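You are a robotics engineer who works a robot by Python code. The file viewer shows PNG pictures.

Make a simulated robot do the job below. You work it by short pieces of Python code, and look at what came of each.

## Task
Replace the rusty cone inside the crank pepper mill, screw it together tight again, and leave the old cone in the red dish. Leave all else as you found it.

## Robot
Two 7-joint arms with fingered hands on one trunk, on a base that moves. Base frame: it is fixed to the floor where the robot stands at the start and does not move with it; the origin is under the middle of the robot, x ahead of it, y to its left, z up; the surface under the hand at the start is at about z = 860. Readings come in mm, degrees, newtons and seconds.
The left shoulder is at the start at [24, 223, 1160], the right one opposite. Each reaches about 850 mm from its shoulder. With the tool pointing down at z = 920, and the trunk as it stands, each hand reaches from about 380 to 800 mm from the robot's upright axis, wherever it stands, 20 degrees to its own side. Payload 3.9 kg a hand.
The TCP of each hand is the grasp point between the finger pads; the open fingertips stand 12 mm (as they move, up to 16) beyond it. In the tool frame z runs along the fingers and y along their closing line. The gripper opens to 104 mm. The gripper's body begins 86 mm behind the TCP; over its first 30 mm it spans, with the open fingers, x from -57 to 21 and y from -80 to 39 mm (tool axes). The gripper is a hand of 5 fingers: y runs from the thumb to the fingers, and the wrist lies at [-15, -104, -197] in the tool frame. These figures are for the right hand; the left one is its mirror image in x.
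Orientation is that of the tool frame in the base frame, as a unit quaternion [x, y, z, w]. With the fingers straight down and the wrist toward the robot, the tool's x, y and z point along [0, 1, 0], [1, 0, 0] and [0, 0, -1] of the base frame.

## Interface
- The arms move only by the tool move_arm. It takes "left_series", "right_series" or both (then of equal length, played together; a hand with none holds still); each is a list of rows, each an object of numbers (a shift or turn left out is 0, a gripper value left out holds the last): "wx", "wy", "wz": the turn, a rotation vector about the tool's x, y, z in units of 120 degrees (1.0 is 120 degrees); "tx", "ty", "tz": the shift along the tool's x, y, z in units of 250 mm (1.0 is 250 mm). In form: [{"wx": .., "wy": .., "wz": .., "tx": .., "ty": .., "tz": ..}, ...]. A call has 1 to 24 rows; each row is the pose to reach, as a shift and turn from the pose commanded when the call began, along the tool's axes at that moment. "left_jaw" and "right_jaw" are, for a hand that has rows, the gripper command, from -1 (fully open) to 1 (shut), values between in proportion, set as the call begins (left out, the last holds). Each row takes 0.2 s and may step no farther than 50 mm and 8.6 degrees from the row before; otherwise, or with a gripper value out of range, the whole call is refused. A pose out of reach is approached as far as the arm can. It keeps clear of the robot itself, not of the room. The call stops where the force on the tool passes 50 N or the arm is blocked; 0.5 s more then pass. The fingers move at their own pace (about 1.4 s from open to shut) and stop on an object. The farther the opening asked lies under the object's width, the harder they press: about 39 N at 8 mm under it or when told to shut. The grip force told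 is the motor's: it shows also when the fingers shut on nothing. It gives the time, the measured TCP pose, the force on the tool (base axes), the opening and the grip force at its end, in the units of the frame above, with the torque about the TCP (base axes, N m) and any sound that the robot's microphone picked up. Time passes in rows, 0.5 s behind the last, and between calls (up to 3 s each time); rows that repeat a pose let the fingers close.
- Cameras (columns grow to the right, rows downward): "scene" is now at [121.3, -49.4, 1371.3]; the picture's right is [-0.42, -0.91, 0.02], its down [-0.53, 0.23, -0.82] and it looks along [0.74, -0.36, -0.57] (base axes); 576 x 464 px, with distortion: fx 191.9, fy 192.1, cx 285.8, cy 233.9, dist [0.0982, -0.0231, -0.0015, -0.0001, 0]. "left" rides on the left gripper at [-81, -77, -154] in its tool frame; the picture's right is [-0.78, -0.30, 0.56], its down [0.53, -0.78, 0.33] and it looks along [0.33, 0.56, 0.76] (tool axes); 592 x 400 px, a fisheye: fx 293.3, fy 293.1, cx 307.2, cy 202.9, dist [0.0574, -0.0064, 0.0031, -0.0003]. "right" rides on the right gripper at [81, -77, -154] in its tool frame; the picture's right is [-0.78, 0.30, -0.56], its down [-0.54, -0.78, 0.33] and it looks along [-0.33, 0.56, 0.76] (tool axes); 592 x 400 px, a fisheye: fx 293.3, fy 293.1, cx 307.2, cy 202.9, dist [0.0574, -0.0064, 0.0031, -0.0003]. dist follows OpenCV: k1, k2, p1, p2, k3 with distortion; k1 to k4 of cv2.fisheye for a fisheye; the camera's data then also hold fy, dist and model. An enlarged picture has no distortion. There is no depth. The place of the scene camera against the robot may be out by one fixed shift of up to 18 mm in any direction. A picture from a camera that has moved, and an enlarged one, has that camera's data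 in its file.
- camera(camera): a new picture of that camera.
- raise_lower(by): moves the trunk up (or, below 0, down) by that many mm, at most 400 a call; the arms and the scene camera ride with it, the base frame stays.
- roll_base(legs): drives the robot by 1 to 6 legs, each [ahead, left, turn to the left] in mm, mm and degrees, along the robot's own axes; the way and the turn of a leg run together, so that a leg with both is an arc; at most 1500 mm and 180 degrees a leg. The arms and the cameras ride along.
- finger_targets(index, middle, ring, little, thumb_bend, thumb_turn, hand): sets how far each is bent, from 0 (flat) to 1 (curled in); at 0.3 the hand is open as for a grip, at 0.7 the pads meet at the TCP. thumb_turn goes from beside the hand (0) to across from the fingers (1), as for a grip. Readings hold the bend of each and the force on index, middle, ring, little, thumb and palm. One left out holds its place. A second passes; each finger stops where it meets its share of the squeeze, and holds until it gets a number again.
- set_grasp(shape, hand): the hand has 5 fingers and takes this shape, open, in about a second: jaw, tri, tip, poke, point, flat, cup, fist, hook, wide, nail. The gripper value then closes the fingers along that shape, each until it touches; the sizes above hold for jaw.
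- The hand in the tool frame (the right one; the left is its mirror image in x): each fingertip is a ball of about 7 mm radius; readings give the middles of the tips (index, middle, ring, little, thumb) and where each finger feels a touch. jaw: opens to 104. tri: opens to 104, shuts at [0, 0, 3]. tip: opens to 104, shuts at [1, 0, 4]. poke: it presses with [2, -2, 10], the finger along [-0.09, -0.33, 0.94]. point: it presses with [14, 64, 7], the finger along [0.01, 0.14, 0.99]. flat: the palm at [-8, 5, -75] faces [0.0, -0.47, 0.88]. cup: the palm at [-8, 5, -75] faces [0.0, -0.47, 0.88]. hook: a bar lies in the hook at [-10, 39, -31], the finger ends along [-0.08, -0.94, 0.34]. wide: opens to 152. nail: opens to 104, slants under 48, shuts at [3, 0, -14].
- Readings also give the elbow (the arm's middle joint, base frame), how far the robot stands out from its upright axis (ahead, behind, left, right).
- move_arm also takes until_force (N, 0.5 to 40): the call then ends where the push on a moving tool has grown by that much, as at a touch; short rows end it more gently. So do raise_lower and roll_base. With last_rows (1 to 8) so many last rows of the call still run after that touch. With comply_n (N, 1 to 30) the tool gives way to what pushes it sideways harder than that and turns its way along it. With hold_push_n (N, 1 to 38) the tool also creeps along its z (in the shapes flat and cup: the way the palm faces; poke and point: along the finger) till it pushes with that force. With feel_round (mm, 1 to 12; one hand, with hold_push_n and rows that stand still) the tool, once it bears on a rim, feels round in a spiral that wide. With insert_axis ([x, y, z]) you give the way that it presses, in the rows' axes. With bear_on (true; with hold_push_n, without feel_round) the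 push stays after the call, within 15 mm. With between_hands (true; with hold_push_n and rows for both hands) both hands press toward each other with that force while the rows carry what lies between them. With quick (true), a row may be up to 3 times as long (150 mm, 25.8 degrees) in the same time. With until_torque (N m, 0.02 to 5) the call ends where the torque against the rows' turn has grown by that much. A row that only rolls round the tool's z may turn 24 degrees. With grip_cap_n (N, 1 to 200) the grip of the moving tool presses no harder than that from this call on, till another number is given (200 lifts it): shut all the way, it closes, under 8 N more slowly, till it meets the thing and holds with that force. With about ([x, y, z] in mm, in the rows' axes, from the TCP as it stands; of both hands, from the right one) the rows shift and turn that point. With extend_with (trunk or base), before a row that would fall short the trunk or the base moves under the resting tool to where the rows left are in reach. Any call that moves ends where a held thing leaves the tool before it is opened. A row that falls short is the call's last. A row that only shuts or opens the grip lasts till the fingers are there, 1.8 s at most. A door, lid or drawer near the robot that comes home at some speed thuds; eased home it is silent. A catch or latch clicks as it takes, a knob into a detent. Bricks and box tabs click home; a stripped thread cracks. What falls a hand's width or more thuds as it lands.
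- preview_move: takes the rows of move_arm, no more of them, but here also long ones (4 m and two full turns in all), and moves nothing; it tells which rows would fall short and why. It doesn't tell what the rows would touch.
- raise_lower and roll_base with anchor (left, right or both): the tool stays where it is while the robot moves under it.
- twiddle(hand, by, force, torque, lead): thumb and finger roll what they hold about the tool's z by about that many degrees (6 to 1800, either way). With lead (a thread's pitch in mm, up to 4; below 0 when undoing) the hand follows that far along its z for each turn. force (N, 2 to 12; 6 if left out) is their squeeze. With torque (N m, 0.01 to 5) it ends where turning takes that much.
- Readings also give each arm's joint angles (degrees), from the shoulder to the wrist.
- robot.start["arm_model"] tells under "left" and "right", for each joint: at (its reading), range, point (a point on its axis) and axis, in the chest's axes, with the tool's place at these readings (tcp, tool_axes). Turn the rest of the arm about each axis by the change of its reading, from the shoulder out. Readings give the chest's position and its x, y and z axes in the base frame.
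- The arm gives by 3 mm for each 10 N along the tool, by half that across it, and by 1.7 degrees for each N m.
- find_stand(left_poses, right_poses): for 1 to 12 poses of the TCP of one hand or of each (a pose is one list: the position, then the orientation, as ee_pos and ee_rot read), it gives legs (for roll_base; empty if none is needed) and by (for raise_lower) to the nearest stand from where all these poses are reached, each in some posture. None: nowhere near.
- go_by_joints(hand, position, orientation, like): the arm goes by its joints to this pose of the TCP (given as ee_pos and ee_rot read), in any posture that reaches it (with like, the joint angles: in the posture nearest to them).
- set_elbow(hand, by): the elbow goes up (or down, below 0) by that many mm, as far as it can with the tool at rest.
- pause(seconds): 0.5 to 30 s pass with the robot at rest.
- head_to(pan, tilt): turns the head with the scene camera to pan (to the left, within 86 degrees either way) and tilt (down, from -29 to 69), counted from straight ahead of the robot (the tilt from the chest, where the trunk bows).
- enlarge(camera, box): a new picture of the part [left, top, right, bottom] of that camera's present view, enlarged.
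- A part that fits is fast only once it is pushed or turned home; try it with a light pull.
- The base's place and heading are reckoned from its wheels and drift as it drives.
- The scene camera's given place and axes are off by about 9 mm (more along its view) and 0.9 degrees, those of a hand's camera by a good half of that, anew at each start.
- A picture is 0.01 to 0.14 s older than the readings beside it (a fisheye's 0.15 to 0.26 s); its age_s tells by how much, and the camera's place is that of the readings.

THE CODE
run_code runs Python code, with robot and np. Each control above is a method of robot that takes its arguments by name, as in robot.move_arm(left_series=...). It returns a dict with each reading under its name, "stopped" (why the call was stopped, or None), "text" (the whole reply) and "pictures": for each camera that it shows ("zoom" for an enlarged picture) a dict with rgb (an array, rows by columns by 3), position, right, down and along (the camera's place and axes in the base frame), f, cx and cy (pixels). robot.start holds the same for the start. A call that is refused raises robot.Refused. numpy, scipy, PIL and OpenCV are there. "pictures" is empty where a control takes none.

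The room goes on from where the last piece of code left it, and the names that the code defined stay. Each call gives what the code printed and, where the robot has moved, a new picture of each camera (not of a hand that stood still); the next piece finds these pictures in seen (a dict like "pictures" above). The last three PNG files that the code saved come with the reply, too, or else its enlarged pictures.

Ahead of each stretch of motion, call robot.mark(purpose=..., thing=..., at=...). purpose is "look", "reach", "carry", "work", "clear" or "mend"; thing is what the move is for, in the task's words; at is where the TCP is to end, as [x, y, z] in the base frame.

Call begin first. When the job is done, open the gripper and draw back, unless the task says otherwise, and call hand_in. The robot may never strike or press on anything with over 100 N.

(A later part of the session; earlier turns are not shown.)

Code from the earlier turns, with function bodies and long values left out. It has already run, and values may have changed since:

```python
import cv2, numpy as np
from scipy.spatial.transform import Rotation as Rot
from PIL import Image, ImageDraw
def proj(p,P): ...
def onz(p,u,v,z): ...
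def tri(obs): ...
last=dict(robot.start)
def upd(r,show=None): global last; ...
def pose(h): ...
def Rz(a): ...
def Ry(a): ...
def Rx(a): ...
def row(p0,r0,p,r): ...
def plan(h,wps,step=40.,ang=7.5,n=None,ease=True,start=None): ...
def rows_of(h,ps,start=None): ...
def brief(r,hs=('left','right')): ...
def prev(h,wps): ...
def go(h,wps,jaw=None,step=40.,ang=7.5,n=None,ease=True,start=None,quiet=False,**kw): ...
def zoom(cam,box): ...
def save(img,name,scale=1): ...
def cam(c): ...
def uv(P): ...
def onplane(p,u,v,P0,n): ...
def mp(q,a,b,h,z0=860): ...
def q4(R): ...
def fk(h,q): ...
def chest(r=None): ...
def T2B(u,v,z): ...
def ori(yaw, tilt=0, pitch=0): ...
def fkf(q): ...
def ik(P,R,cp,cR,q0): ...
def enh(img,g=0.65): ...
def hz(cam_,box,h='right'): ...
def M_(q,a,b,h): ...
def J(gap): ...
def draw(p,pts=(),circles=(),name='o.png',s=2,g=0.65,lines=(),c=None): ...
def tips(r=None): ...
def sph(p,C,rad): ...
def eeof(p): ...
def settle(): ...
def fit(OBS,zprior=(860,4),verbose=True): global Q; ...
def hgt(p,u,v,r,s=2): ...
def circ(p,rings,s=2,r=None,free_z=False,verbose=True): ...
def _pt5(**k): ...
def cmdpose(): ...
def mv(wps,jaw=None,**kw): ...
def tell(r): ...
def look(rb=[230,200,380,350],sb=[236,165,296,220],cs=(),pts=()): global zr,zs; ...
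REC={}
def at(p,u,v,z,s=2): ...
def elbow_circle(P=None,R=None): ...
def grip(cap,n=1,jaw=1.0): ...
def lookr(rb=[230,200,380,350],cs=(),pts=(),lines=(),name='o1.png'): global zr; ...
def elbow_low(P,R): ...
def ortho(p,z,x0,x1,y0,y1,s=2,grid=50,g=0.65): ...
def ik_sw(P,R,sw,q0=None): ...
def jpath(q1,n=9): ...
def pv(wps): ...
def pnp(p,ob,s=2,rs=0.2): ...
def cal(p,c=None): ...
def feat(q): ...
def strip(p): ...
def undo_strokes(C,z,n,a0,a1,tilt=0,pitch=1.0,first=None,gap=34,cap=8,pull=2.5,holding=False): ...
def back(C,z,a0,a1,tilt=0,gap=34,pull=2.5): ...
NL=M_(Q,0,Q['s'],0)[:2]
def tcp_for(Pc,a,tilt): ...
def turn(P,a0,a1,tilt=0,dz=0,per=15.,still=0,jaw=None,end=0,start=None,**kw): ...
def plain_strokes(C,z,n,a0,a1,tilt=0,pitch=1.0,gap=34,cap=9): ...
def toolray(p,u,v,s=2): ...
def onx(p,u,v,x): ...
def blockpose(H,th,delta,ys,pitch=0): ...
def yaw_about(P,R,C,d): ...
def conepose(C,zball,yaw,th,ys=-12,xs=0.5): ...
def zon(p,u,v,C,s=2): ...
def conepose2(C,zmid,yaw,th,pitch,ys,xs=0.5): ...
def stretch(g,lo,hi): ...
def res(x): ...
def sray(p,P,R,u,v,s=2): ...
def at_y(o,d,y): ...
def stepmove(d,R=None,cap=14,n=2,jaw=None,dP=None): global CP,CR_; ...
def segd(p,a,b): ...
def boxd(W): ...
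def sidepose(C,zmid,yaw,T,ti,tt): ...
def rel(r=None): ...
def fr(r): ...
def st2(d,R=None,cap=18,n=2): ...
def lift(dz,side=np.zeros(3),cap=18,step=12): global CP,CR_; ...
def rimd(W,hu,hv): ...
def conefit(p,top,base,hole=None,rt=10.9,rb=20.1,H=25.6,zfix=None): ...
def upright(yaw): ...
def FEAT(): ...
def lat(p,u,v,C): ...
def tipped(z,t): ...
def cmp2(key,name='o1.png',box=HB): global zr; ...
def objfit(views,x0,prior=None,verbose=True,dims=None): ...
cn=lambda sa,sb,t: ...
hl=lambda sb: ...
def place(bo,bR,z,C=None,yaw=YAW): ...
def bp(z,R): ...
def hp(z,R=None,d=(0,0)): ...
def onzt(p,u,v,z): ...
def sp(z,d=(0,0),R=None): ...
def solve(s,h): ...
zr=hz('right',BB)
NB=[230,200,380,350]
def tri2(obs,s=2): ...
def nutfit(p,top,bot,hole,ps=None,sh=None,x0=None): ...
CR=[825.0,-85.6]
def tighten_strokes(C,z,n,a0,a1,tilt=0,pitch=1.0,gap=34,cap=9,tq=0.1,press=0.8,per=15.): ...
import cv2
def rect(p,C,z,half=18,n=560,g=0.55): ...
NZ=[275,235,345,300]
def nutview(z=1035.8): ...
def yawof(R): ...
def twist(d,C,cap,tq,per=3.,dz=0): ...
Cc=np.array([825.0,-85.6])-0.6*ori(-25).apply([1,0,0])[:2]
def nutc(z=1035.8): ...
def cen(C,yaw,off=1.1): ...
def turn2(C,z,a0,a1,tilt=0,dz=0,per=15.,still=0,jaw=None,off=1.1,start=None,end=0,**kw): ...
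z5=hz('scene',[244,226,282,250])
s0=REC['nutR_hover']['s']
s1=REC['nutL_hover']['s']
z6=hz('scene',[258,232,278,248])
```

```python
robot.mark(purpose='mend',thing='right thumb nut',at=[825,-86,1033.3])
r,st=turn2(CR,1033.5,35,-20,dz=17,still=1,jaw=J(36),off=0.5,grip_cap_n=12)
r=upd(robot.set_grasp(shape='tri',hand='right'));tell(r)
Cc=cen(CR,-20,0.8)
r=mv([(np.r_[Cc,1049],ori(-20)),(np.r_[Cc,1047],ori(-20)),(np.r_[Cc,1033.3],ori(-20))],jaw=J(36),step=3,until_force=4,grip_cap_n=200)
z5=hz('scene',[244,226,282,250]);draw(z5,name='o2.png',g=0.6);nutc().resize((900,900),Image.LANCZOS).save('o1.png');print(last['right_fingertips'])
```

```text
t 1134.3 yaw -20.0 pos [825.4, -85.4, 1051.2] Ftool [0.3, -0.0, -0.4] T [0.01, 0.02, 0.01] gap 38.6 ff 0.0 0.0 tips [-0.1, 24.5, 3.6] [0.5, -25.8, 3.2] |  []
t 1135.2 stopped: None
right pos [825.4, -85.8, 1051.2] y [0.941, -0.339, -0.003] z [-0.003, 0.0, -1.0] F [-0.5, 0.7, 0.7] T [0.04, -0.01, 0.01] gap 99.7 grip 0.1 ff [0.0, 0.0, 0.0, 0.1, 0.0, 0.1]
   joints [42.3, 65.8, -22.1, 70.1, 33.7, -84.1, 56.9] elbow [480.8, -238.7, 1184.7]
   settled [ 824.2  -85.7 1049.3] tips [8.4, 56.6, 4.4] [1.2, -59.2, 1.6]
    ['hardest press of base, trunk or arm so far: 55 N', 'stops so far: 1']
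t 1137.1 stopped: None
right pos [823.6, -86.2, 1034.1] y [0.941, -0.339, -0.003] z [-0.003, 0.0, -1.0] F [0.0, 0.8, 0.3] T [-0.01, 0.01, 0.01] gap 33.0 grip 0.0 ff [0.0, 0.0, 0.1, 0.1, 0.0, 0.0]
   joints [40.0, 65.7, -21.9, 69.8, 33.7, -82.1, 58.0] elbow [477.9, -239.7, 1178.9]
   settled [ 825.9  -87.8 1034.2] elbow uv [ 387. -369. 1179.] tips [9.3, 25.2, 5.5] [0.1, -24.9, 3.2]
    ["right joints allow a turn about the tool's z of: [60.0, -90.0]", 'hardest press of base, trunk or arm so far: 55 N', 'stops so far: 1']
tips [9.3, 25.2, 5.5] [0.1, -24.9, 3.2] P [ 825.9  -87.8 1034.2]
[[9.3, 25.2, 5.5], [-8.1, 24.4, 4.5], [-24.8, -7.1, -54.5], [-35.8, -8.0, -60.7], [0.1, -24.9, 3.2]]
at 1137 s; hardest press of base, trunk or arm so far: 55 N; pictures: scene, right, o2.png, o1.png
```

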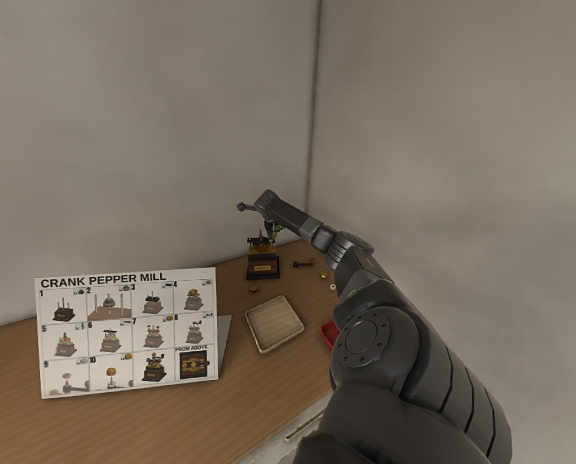

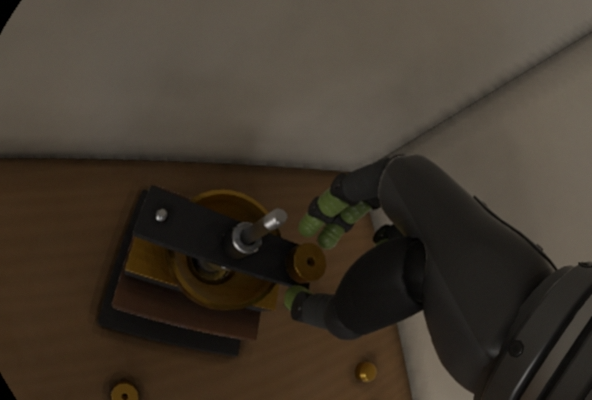

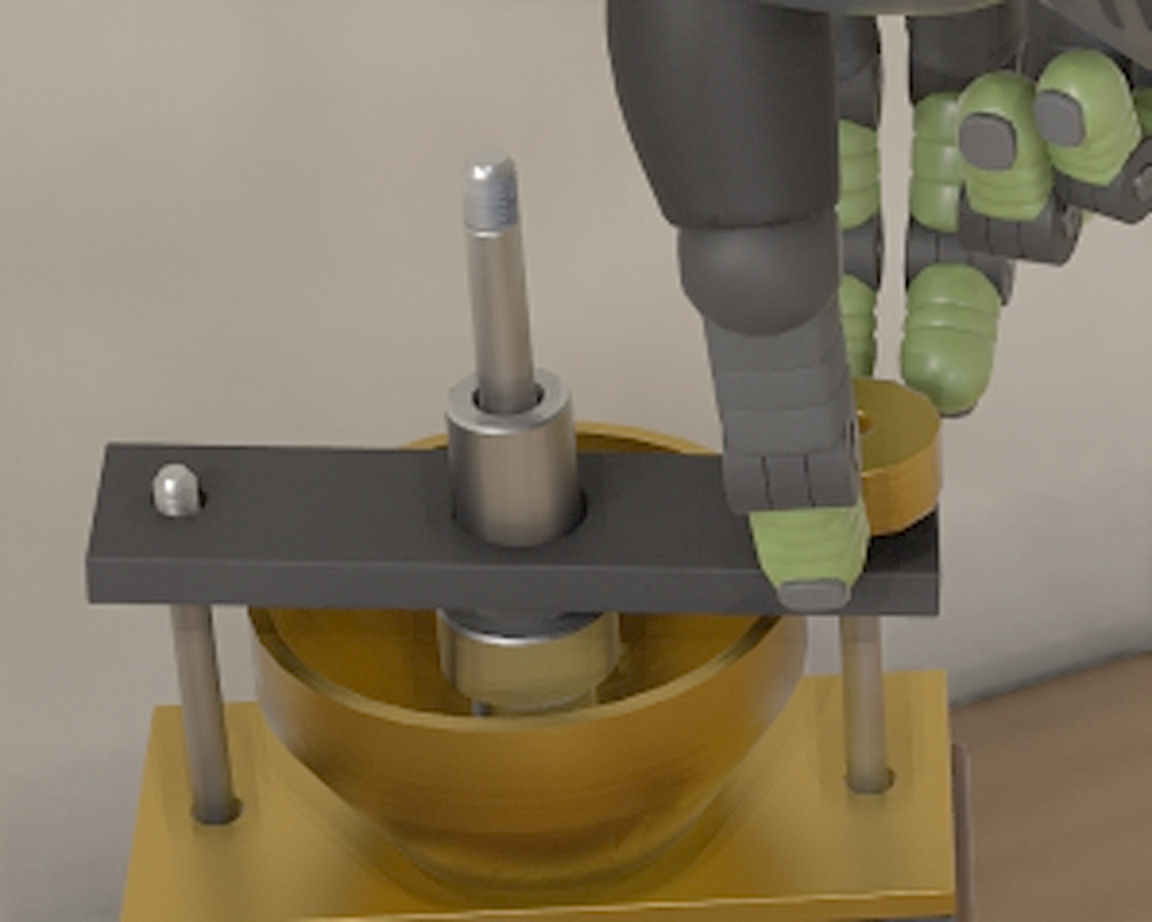

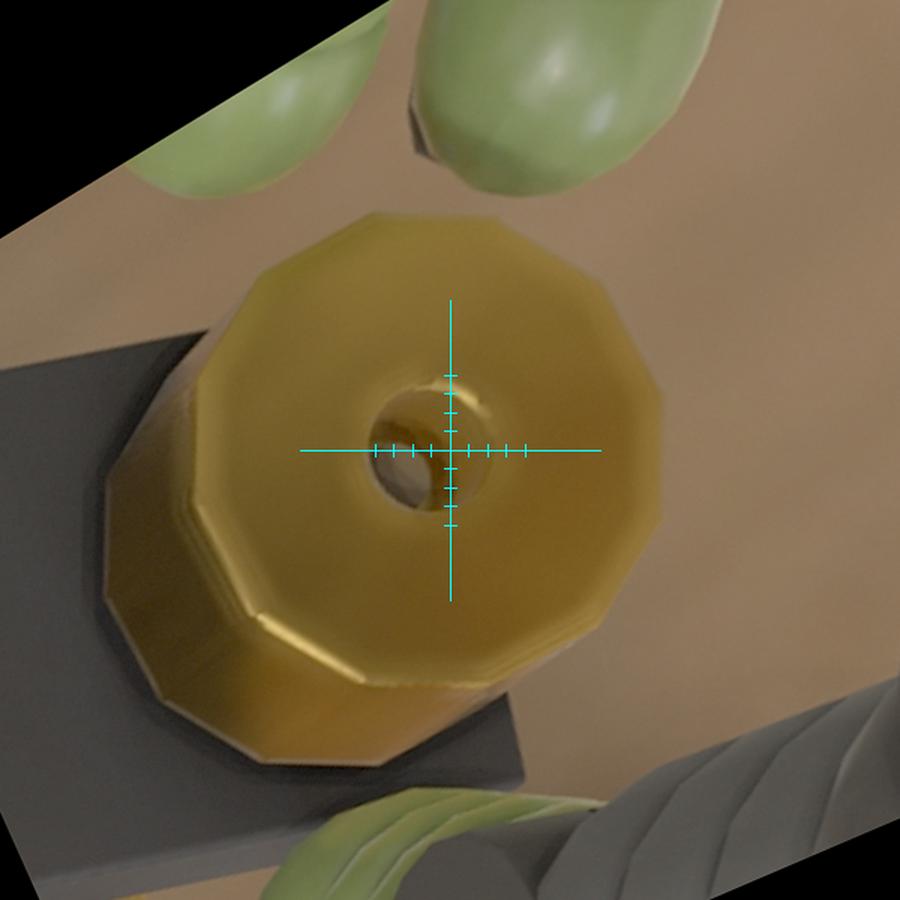

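```python
r,st=turn2(CR,1033.5,-20,30,still=3,jaw=1.0,grip_cap_n=14,per=5,off=0.3)
print(r['right_fingertips'],r['right_finger forces'])
z5=hz('scene',[244,226,282,250]);draw(z5,name='o2.png',g=0.6);nutc().resize((900,900),Image.LANCZOS).save('o1.png')
```

```text
t 1140.1 yaw 29.9 pos [823.5, -84.7, 1032.2] Ftool [4.1, -1.7, -0.7] T [-0.01, 0.0, -0.1] gap 16.9 ff 4.9 14.6 tips [8.4, 13.2, 3.7] [1.6, -17.1, 3.3] |  []
[[8.4, 13.2, 3.7], [-9.0, 16.1, 3.8], [-24.9, -5.2, -65.6], [-36.9, -5.3, -70.9], [1.6, -17.1, 3.3]] [4.9, 7.7, 0.1, 0.1, 14.6, 0.1]
tips [8.4, 13.2, 3.7] [1.6, -17.1, 3.3] P [ 824.1  -83.3 1033.7]
at 1140 s; hardest press of base, trunk or arm so far: 55 N; pictures: scene, right, o2.png, o1.png
```

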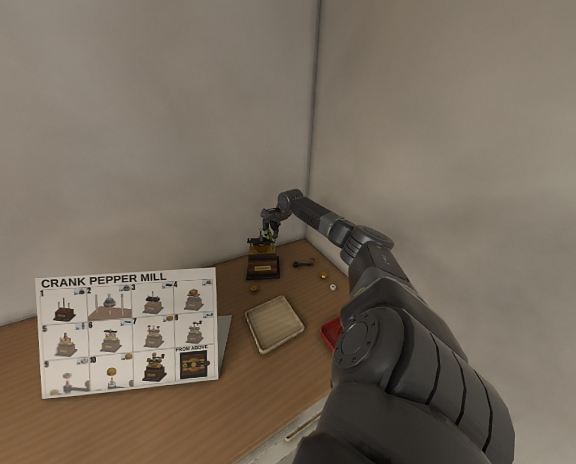

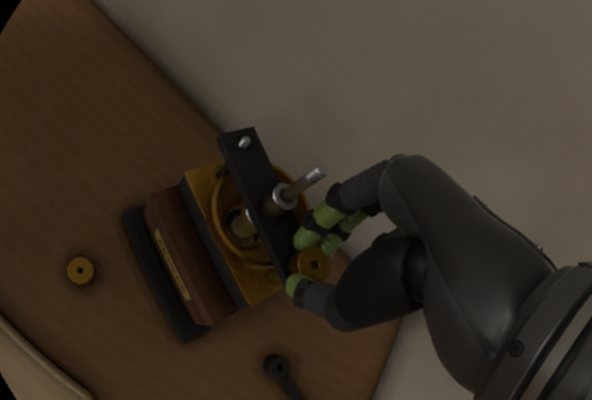

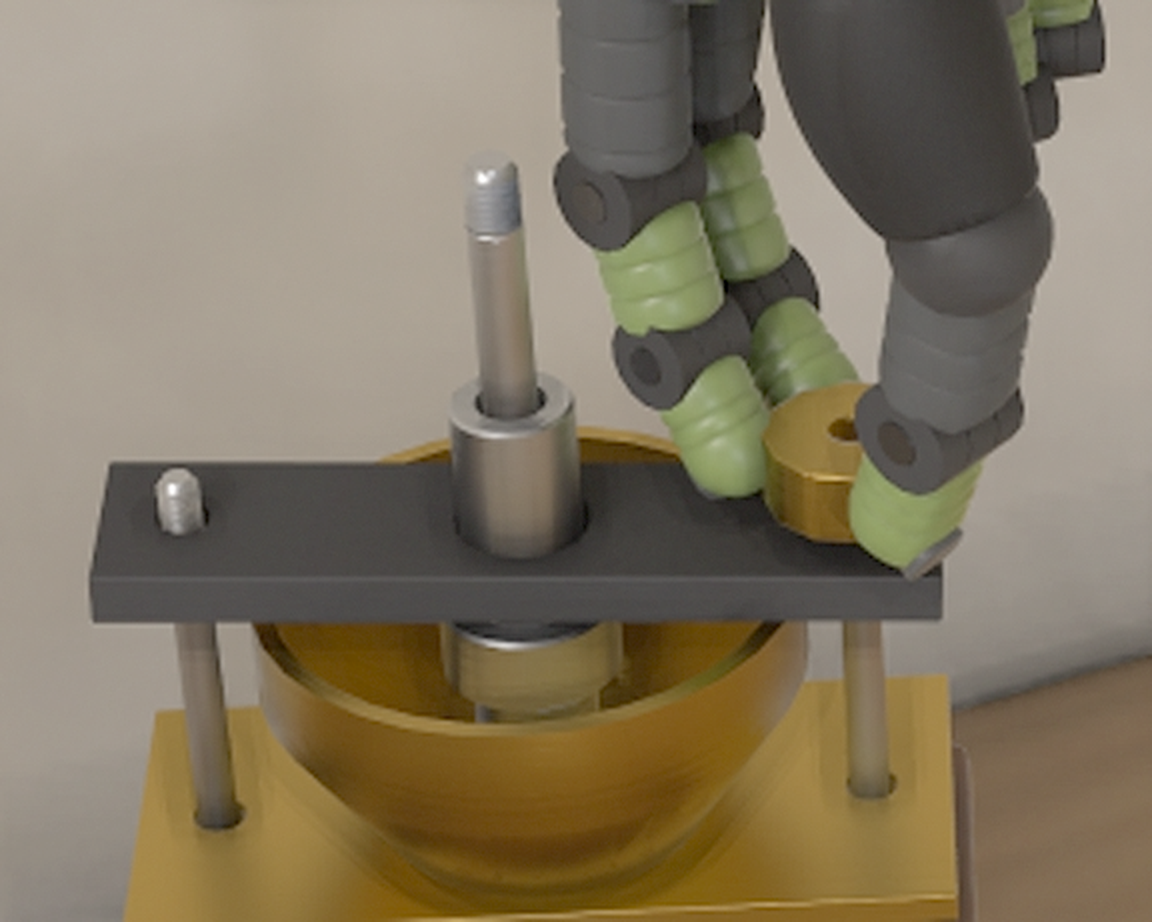

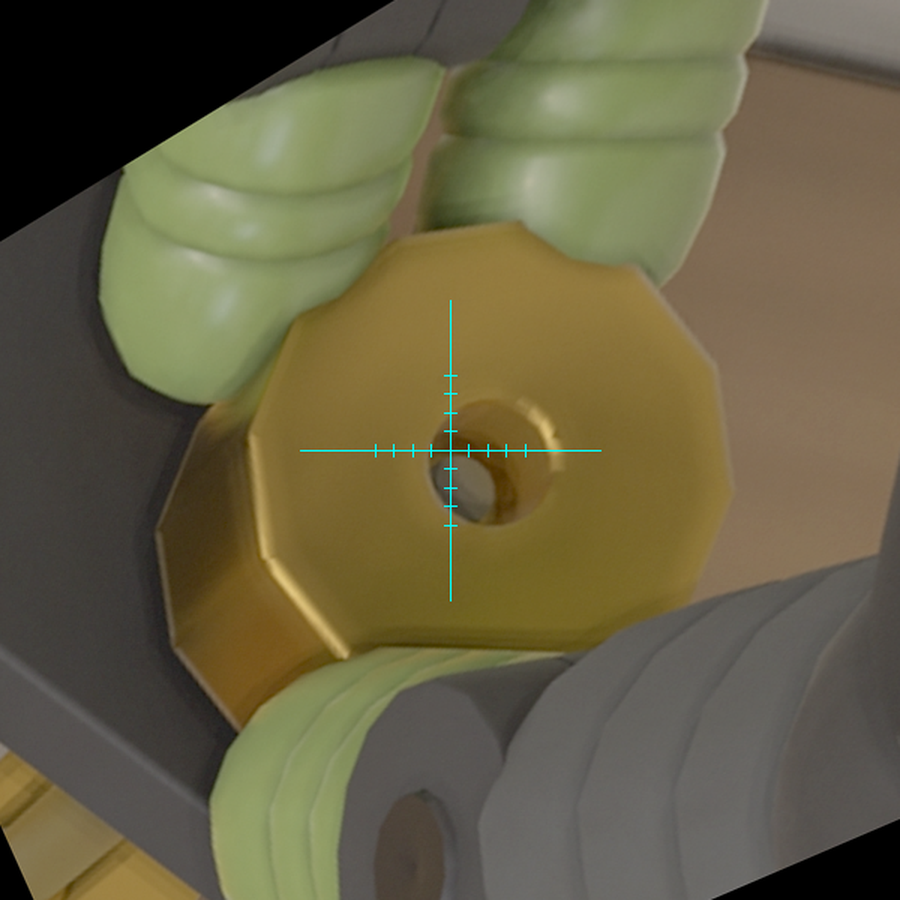

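```python
r,st=turn2(CR,1033.5,30,-35,still=1,jaw=J(34),off=0.6,grip_cap_n=14)
im0=nutc()
r,st=turn2(CR,1033.5,-35,30,still=3,jaw=1.0,grip_cap_n=16,per=6.5,off=0.8,start=st)
print(r['right_fingertips'],r['right_finger forces'])
z5=hz('scene',[244,226,282,250]);draw(z5,name='o2.png',g=0.6);Image.fromarray(np.hstack([im0,nutc()])).resize((1800,900),Image.LANCZOS).save('o1.png')
```

```text
t 1142.3 yaw -35.1 pos [823.7, -87.1, 1035.4] Ftool [0.7, 1.0, 0.1] T [0.0, 0.01, 0.0] gap 34.5 ff 0.1 0.1 tips [7.7, 24.3, 4.0] [-0.4, -25.2, 2.7] |  []
tips [7.7, 24.3, 4.0] [-0.4, -25.2, 2.7] P [ 824.5  -86.3 1034.6]
t 1145.7 yaw 29.7 pos [825.8, -86.9, 1034.1] Ftool [-0.3, -4.9, -0.5] T [0.0, 0.01, -0.08] gap 17.5 ff 5.9 16.3 tips [8.5, 16.1, 3.8] [0.9, -17.0, 3.0] |  []
[[8.5, 16.1, 3.8], [-8.2, 14.7, 3.5], [-24.3, -5.4, -65.6], [-37.2, -5.7, -70.2], [0.9, -17.0, 3.0]] [5.9, 8.7, 0.0, 0.1, 16.3, 0.1]
tips [8.5, 16.1, 3.8] [0.9, -17.0, 3.0] P [ 824.6  -86.4 1033.7]
at 1146 s; hardest press of base, trunk or arm so far: 55 N; pictures: scene, right, o2.png, o1.png
```

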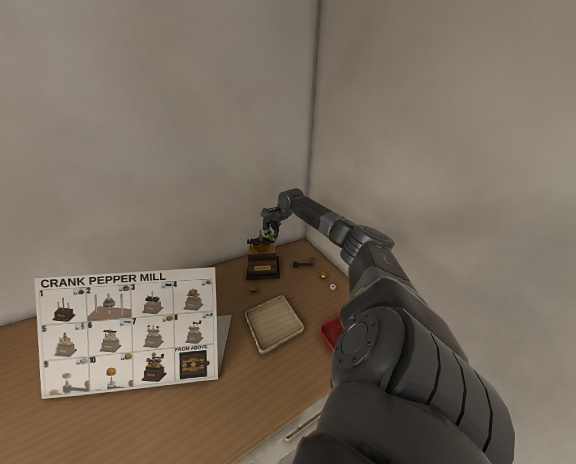

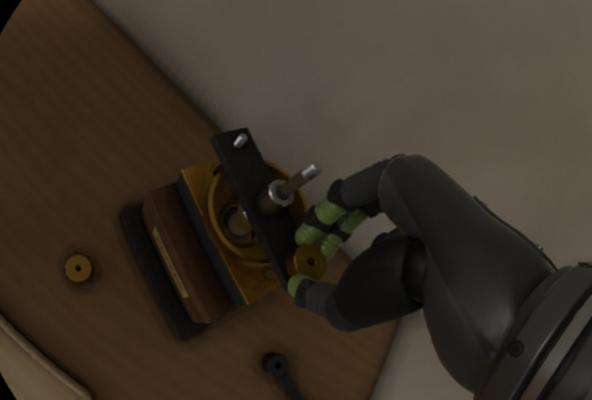

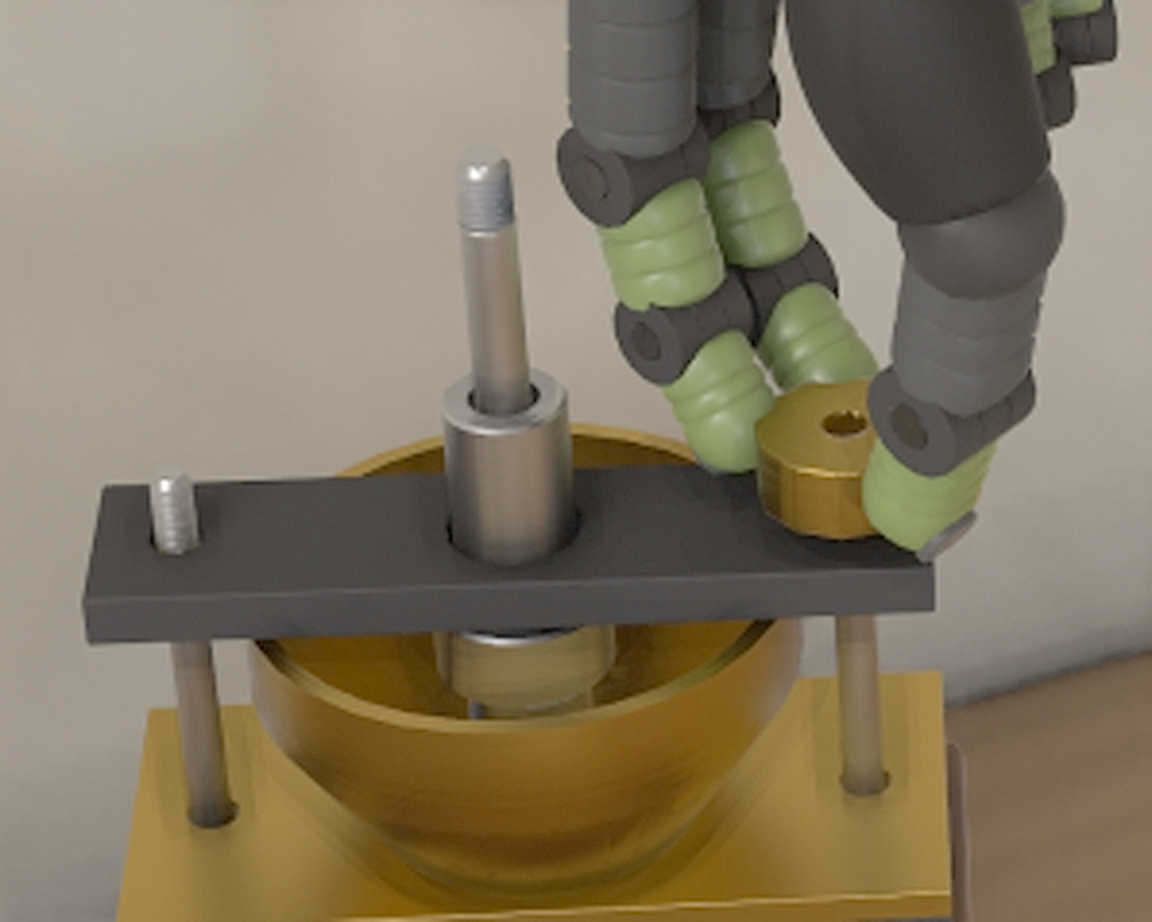

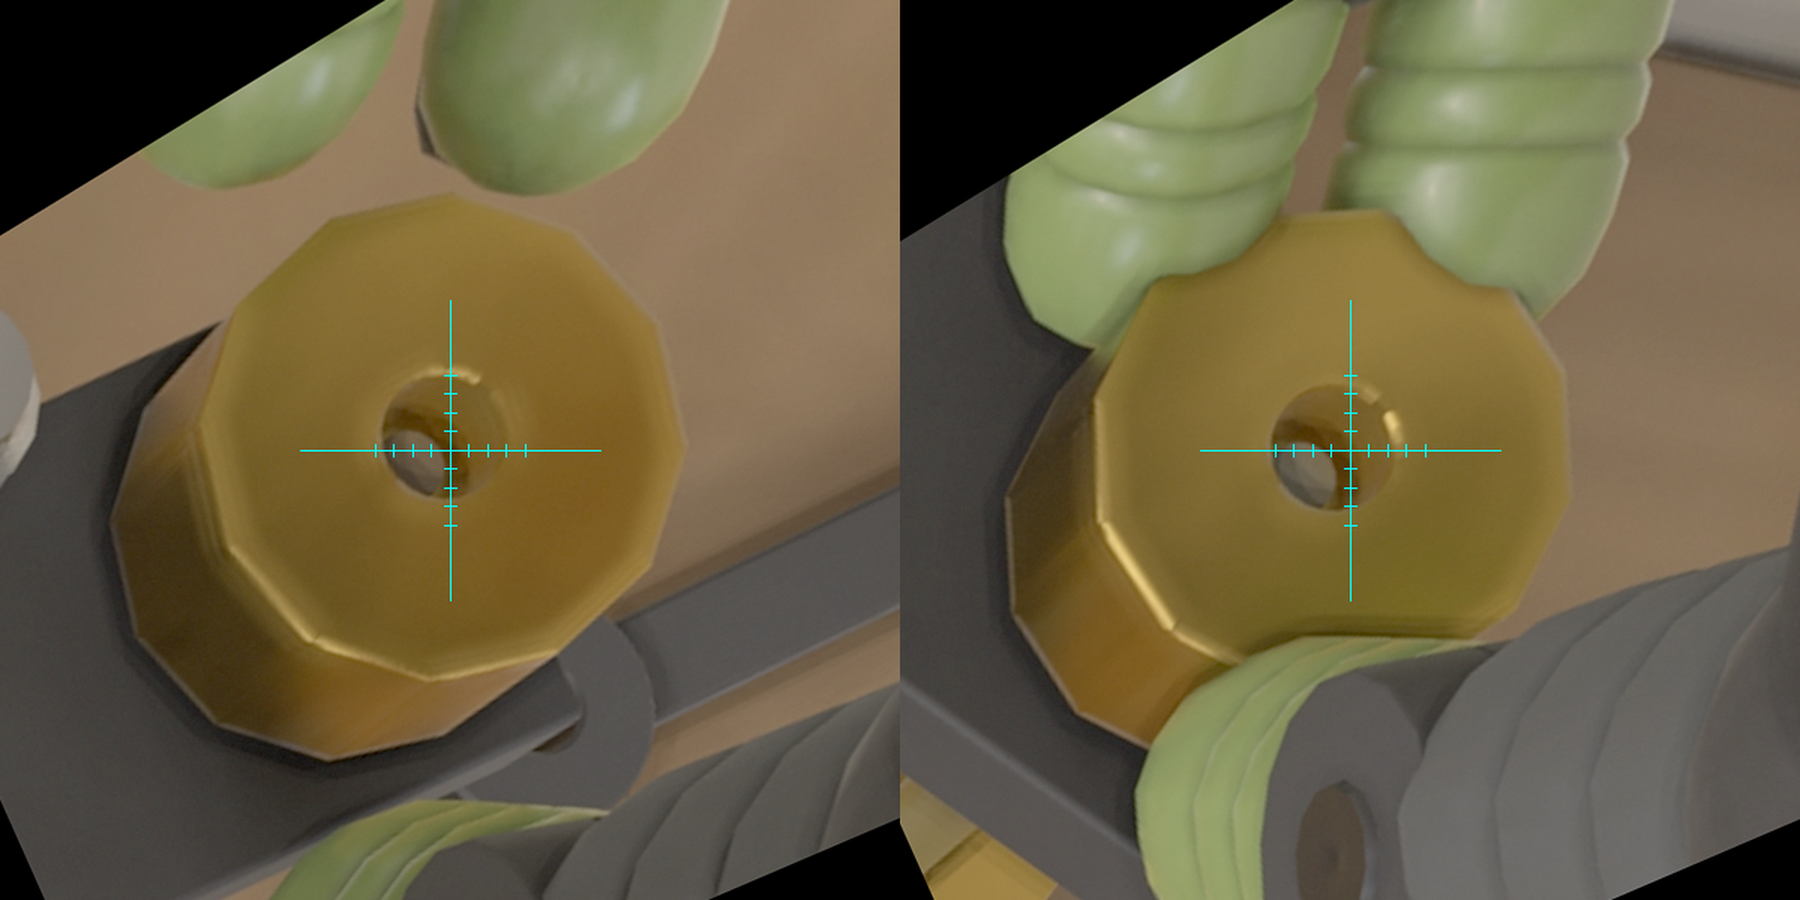

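```python
robot.mark(purpose='clear',thing='right thumb nut',at=[800,-75,1070])
r=upd(robot.move_arm(right_series=[dict(tx=0.)],right_jaw=J(38),grip_cap_n=16))
P0_,R0_=cmdpose()
CLt=np.array([699.0,12.6])
Pt,Rt=tcp_for([*CLt,900],55,-12)
wp=[(P0_+[0,0,12],R0_),(P0_+[-4,0,30],R0_),(np.array([780,-70,1068.]),ori(36,-3)),(np.array([725,-25,1020.]),ori(46,-8)),(Pt+[3,-3,45],ori(54,-12)),(Pt,Rt)]
pv(wp)
robot.mark(purpose='reach',thing='left thumb nut',at=[699,12.6,876])
r=mv(wp,step=22,grip_cap_n=200)
lookr(NB,cs=[([*CLt,877.5],12.6)])
```

```text
every row is in reach
t 1151.8 stopped: None
right pos [698.2, 12.6, 900.5] y [0.576, 0.818, -0.004] z [0.166, -0.121, -0.979] F [-0.3, 0.6, -0.2] T [0.0, -0.01, -0.05] gap 39.1 grip 0.0 ff [0.0, 0.0, 0.0, 0.0, 0.0, 0.0]
   joints [10.6, 70.0, -23.0, 90.6, 53.3, -43.3, 7.3] elbow [443.4, -297.6, 1162.4]
   settled [698.8  12.8 900.6] elbow uv [ 337. -414. 1162.] tips [8.9, 26.1, 4.3] [0.2, -27.0, 4.3]
    ["right joints allow a turn about the tool's z of: [200.0, -120.0]", 'hardest press of base, trunk or arm so far: 55 N', 'stops so far: 1']
at 1152 s; hardest press of base, trunk or arm so far: 55 N; pictures: scene, right, o1.png
```

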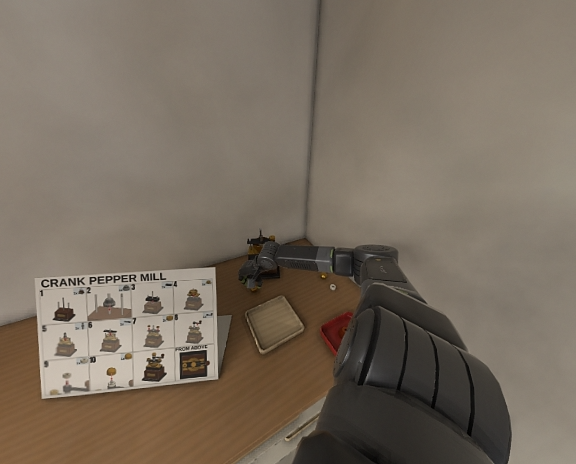

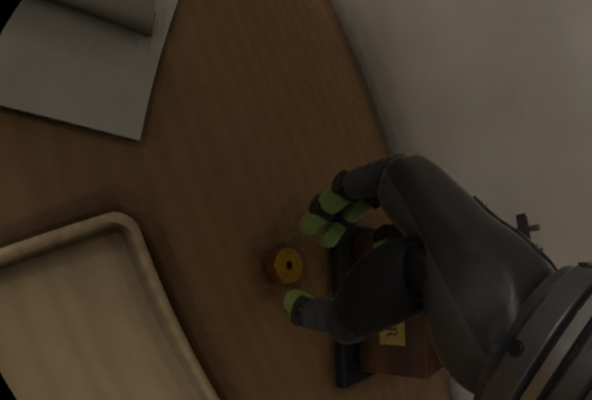

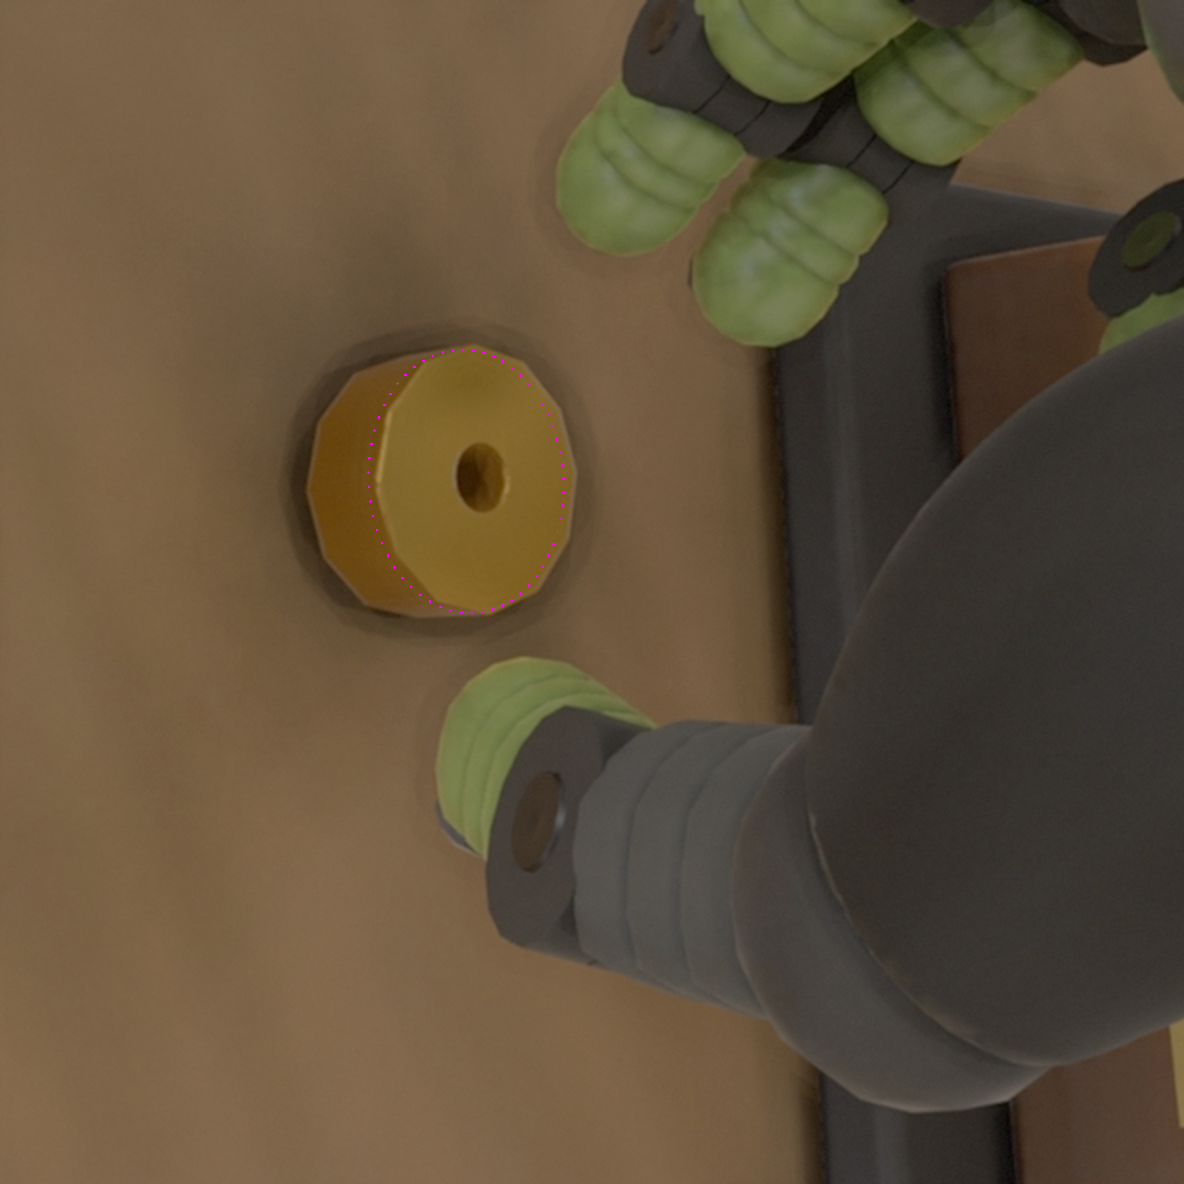

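```python
Cn=at(zr,481,477,877.5);Pm,Rm=eeof(zr);Pc_,_=cmdpose();print(Cn,Pm,Pc_)
Cc=Cn[:2]+(Pc_-Pm)[:2]
Pt,Rt=tcp_for([*Cc,875.8],55,-12)
r=mv([(Pt,Rt)],step=6,until_force=3,jaw=J(35))
nutc(877.5).resize((900,900),Image.LANCZOS).save('o1.png');print(tips()[[0,1,4]])
```

```text
[700.4  12.7 877.5] [698.8  12.8 900.6] [698.3  12.7 899.8]
t 1153.4 stopped: None
right pos [701.3, 13.2, 876.2] y [0.576, 0.818, -0.004] z [0.166, -0.121, -0.979] F [0.0, 1.1, -0.1] T [-0.02, 0.01, -0.04] gap 33.4 grip 0.0 ff [0.0, 0.1, 0.0, 0.0, 0.0, 0.0]
   joints [10.8, 67.1, -24.2, 87.5, 51.6, -41.3, 6.0] elbow [441.4, -292.2, 1148.4]
   settled [699.8  13.8 875.4] elbow uv [ 337. -408. 1148.] tips [8.2, 25.1, 4.3] [-0.1, -24.2, 2.6]
    ["right joints allow a turn about the tool's z of: [180.0, -110.0]", 'hardest press of base, trunk or arm so far: 55 N', 'stops so far: 1']
tips [8.2, 25.1, 4.3] [-0.1, -24.2, 2.6] P [699.8  13.8 875.4]
[[708.3  38.4 869.5]
 [722.2  28.  873.7]
 [686.4  -6.4 873. ]]
at 1153 s; hardest press of base, trunk or arm so far: 55 N; pictures: scene, right, o1.png
```

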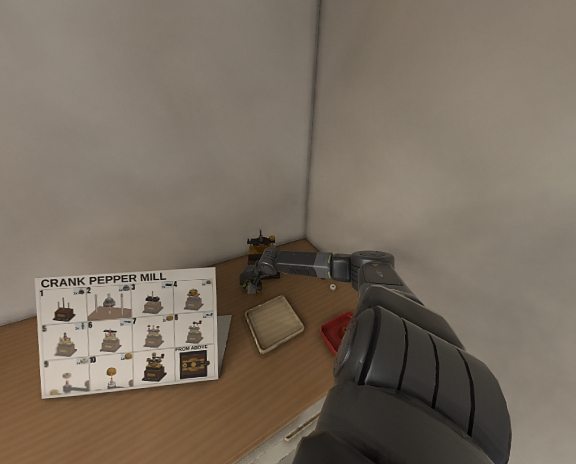

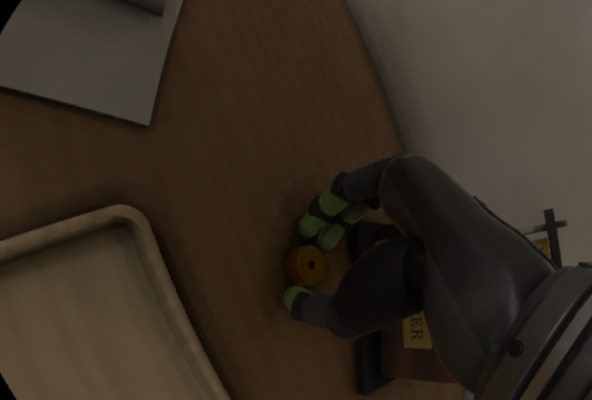

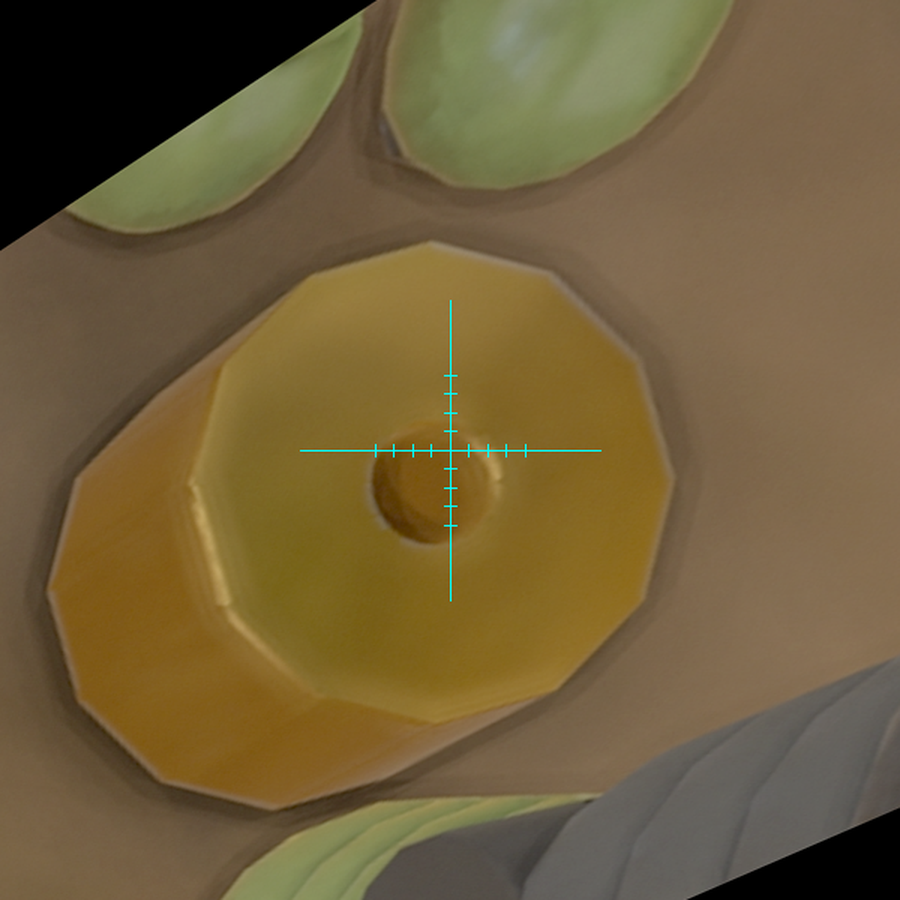

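```python
r=grip(8,n=3)
CL=[836.6,9.7]
robot.mark(purpose='carry',thing='left thumb nut',at=[836.3,9.9,1050])
P0_,R0_=cmdpose();Pt,Rt=tcp_for([*CL,1050],55,-12)
wp=[(P0_+[0,0,15],R0_),(np.array([705,14,960.]),Rt),(np.array([740,14,1045.]),Rt),(np.array([795,12,1070.]),Rt),(Pt+[-3,0,14],Rt),(Pt,Rt)]
pv(wp)
r=mv(wp,step=22,grip_cap_n=8)
z4=hz('right',[270,235,335,295]);draw(z4,name='o1.png',g=0.55)
z5=hz('scene',[240,226,268,248]);draw(z5,name='o2.png',g=0.6)
```

```text
t 1155.0 stopped: None
right pos [701.4, 13.2, 876.2] y [0.576, 0.818, -0.004] z [0.166, -0.121, -0.979] F [0.0, -0.6, 0.6] T [0.01, 0.01, 0.01] gap 18.8 grip 7.7 ff [3.0, 5.2, 0.0, 0.0, 7.7, 0.1]
   joints [10.8, 67.1, -24.2, 87.5, 51.6, -41.4, 6.0] elbow [441.4, -292.2, 1148.4]
   settled [699.9  13.8 875.5] tips [8.7, 17.7, 3.8] [-0.3, -17.4, 3.6]
    ["right joints allow a turn about the tool's z of: [180.0, -110.0]", 'hardest press of base, trunk or arm so far: 55 N', 'stops so far: 1']
    touch [[6.6, 12.5, 4.0], [-7.2, 13.4, 3.8], None, None, [-0.6, -11.1, 3.2]] tips [[8.7, 17.7, 3.8], [-8.5, 17.9, 4.5], [-24.7, -7.2, -61.4], [-35.9, -6.6, -66.8], [-0.3, -17.4, 3.6]]
every row is in reach
t 1158.5 stopped: None
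right pos [836.6, 8.7, 1050.4] y [0.576, 0.818, -0.004] z [0.166, -0.121, -0.979] F [0.3, 0.9, -0.2] T [0.02, -0.03, -0.02] gap 18.1 grip 8.0 ff [3.1, 5.2, 0.1, 0.1, 7.6, 0.0]
   joints [51.7, 59.7, -23.6, 56.8, 61.9, -66.4, -28.3] elbow [492.3, -197.7, 1185.5]
   settled [ 837.4   10.1 1049.7] elbow uv [ 413. -333. 1186.] tips [8.5, 16.5, 3.6] [0.6, -16.9, 2.8]
    ["right joints allow a turn about the tool's z of: [120.0, -30.0]", 'hardest press of base, trunk or arm so far: 55 N', 'stops so far: 1']
at 1159 s; hardest press of base, trunk or arm so far: 55 N; pictures: scene, right, o1.png, o2.png
```

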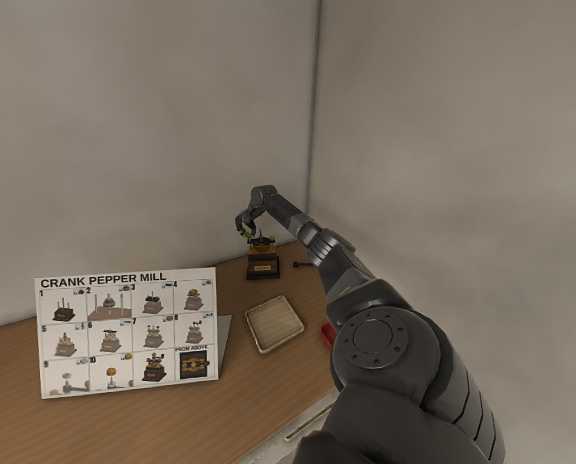

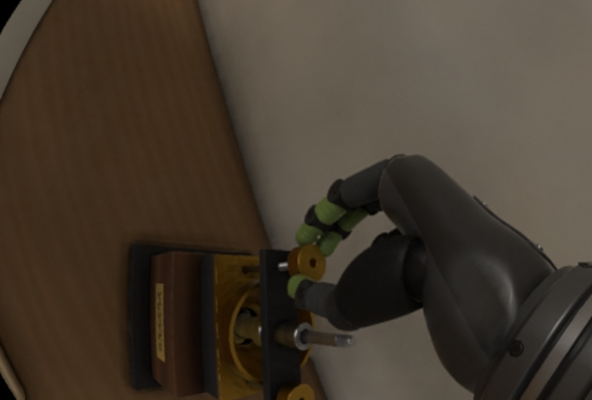

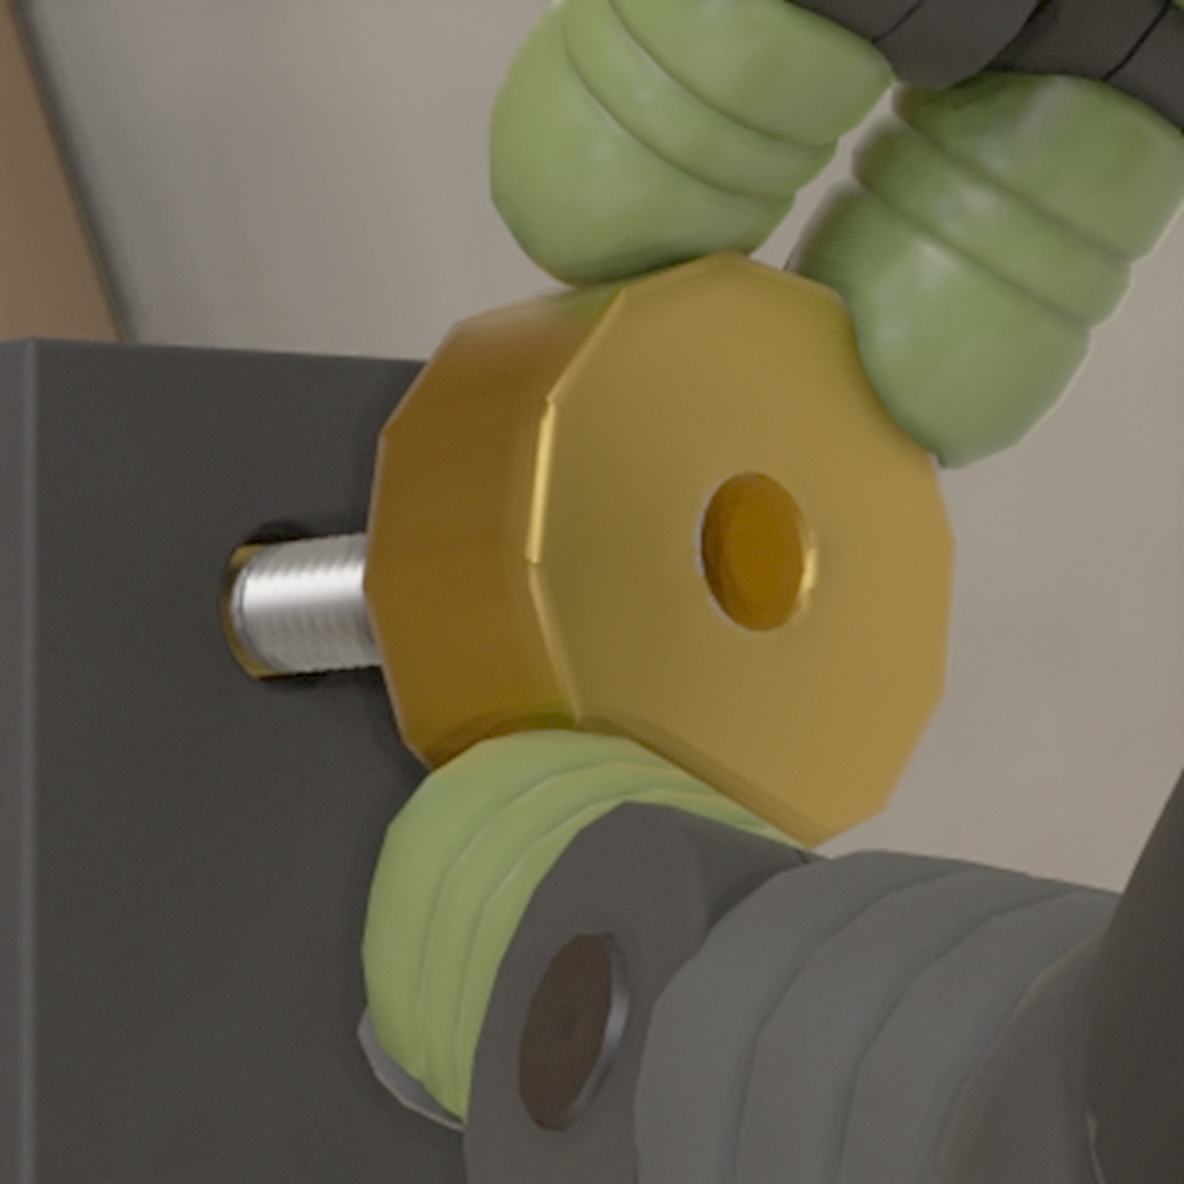

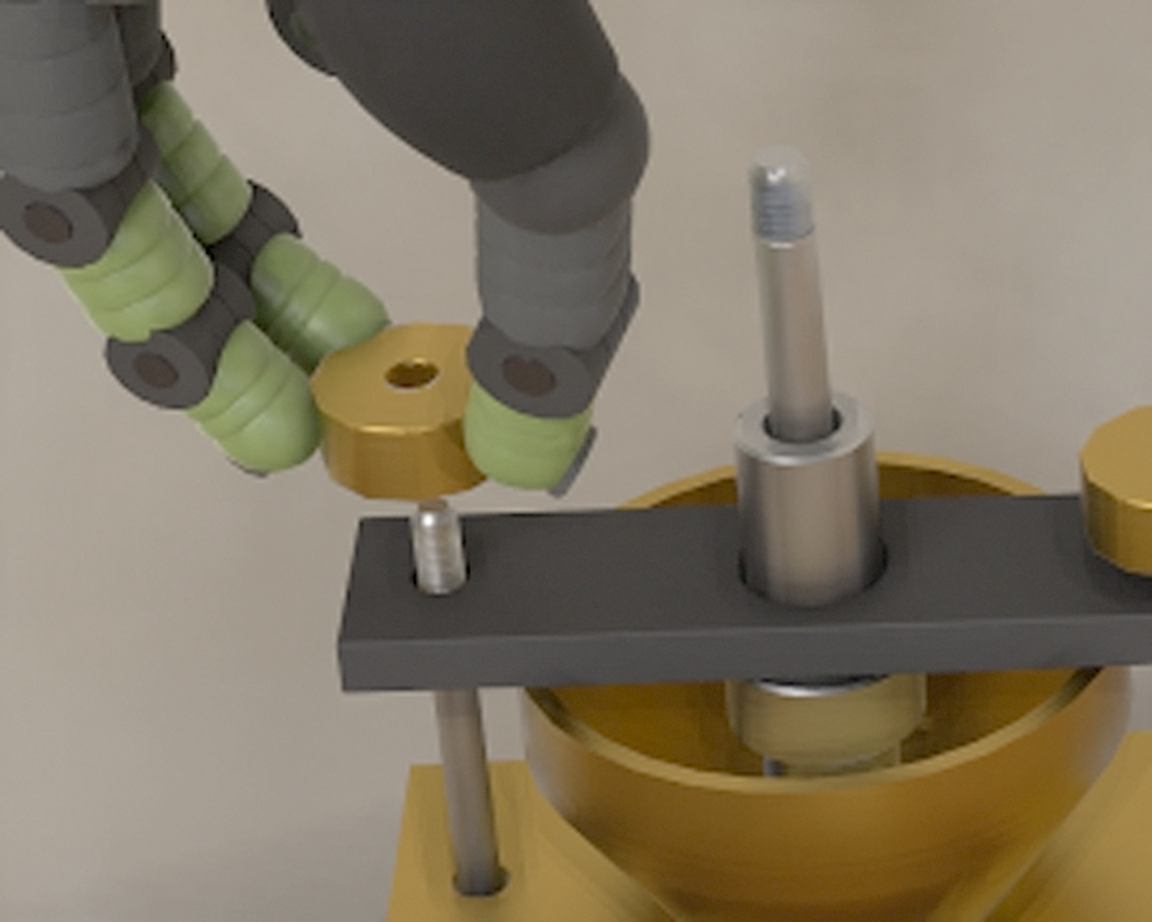

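```python
x,Ro=nutfit(z4,{11:(622,290),0:(547,402),1:(532,562),2:(578,722),4:(812,846),5:(885,808),6:(946,693),7:(955,541),9:(833,290),10:(728,252)},{11:(455,324),0:(383,431),1:(364,586),2:(405,742)},(758,551),z5,(412,373))
print(tri2([(z5,412,373),(z4,758,551)]),tri2([(z5,441,580),(z4,283,599)]))
print('scene',lat(z5,412,373,NL),lat(z5,433,505,NL),lat(z5,440,575,NL),'hand',lat(z4,758,551,NL),lat(z4,300,606,NL))
print(cmdpose()[0],eeof(z4)[0])
```

```text
top [840.1, 9.82, 1049.49] tilt [-1.4, -0.7] spin 146.0 r,h [13.12, 11.25] bottom [840.24, 9.54, 1038.25] cost 19.7
(array([ 840. ,    9.7, 1049.5]), [0.09, 0.09]) (array([ 839.5,    9.6, 1018.1]), [0.39, 0.39])
scene (-0.17, [-0.04, 1.0, 0.0]) (-0.75, [-0.03, 1.0, 0.0]) (-0.54, [-0.04, 1.0, 0.0]) hand (0.2, [0.03, 1.0, -0.0]) (-0.07, [0.03, 1.0, -0.0])
[ 836.1   10.4 1049.8] [ 837.4   10.1 1049.7]
at 1159 s; hardest press of base, trunk or arm so far: 55 N; pictures: scene
```

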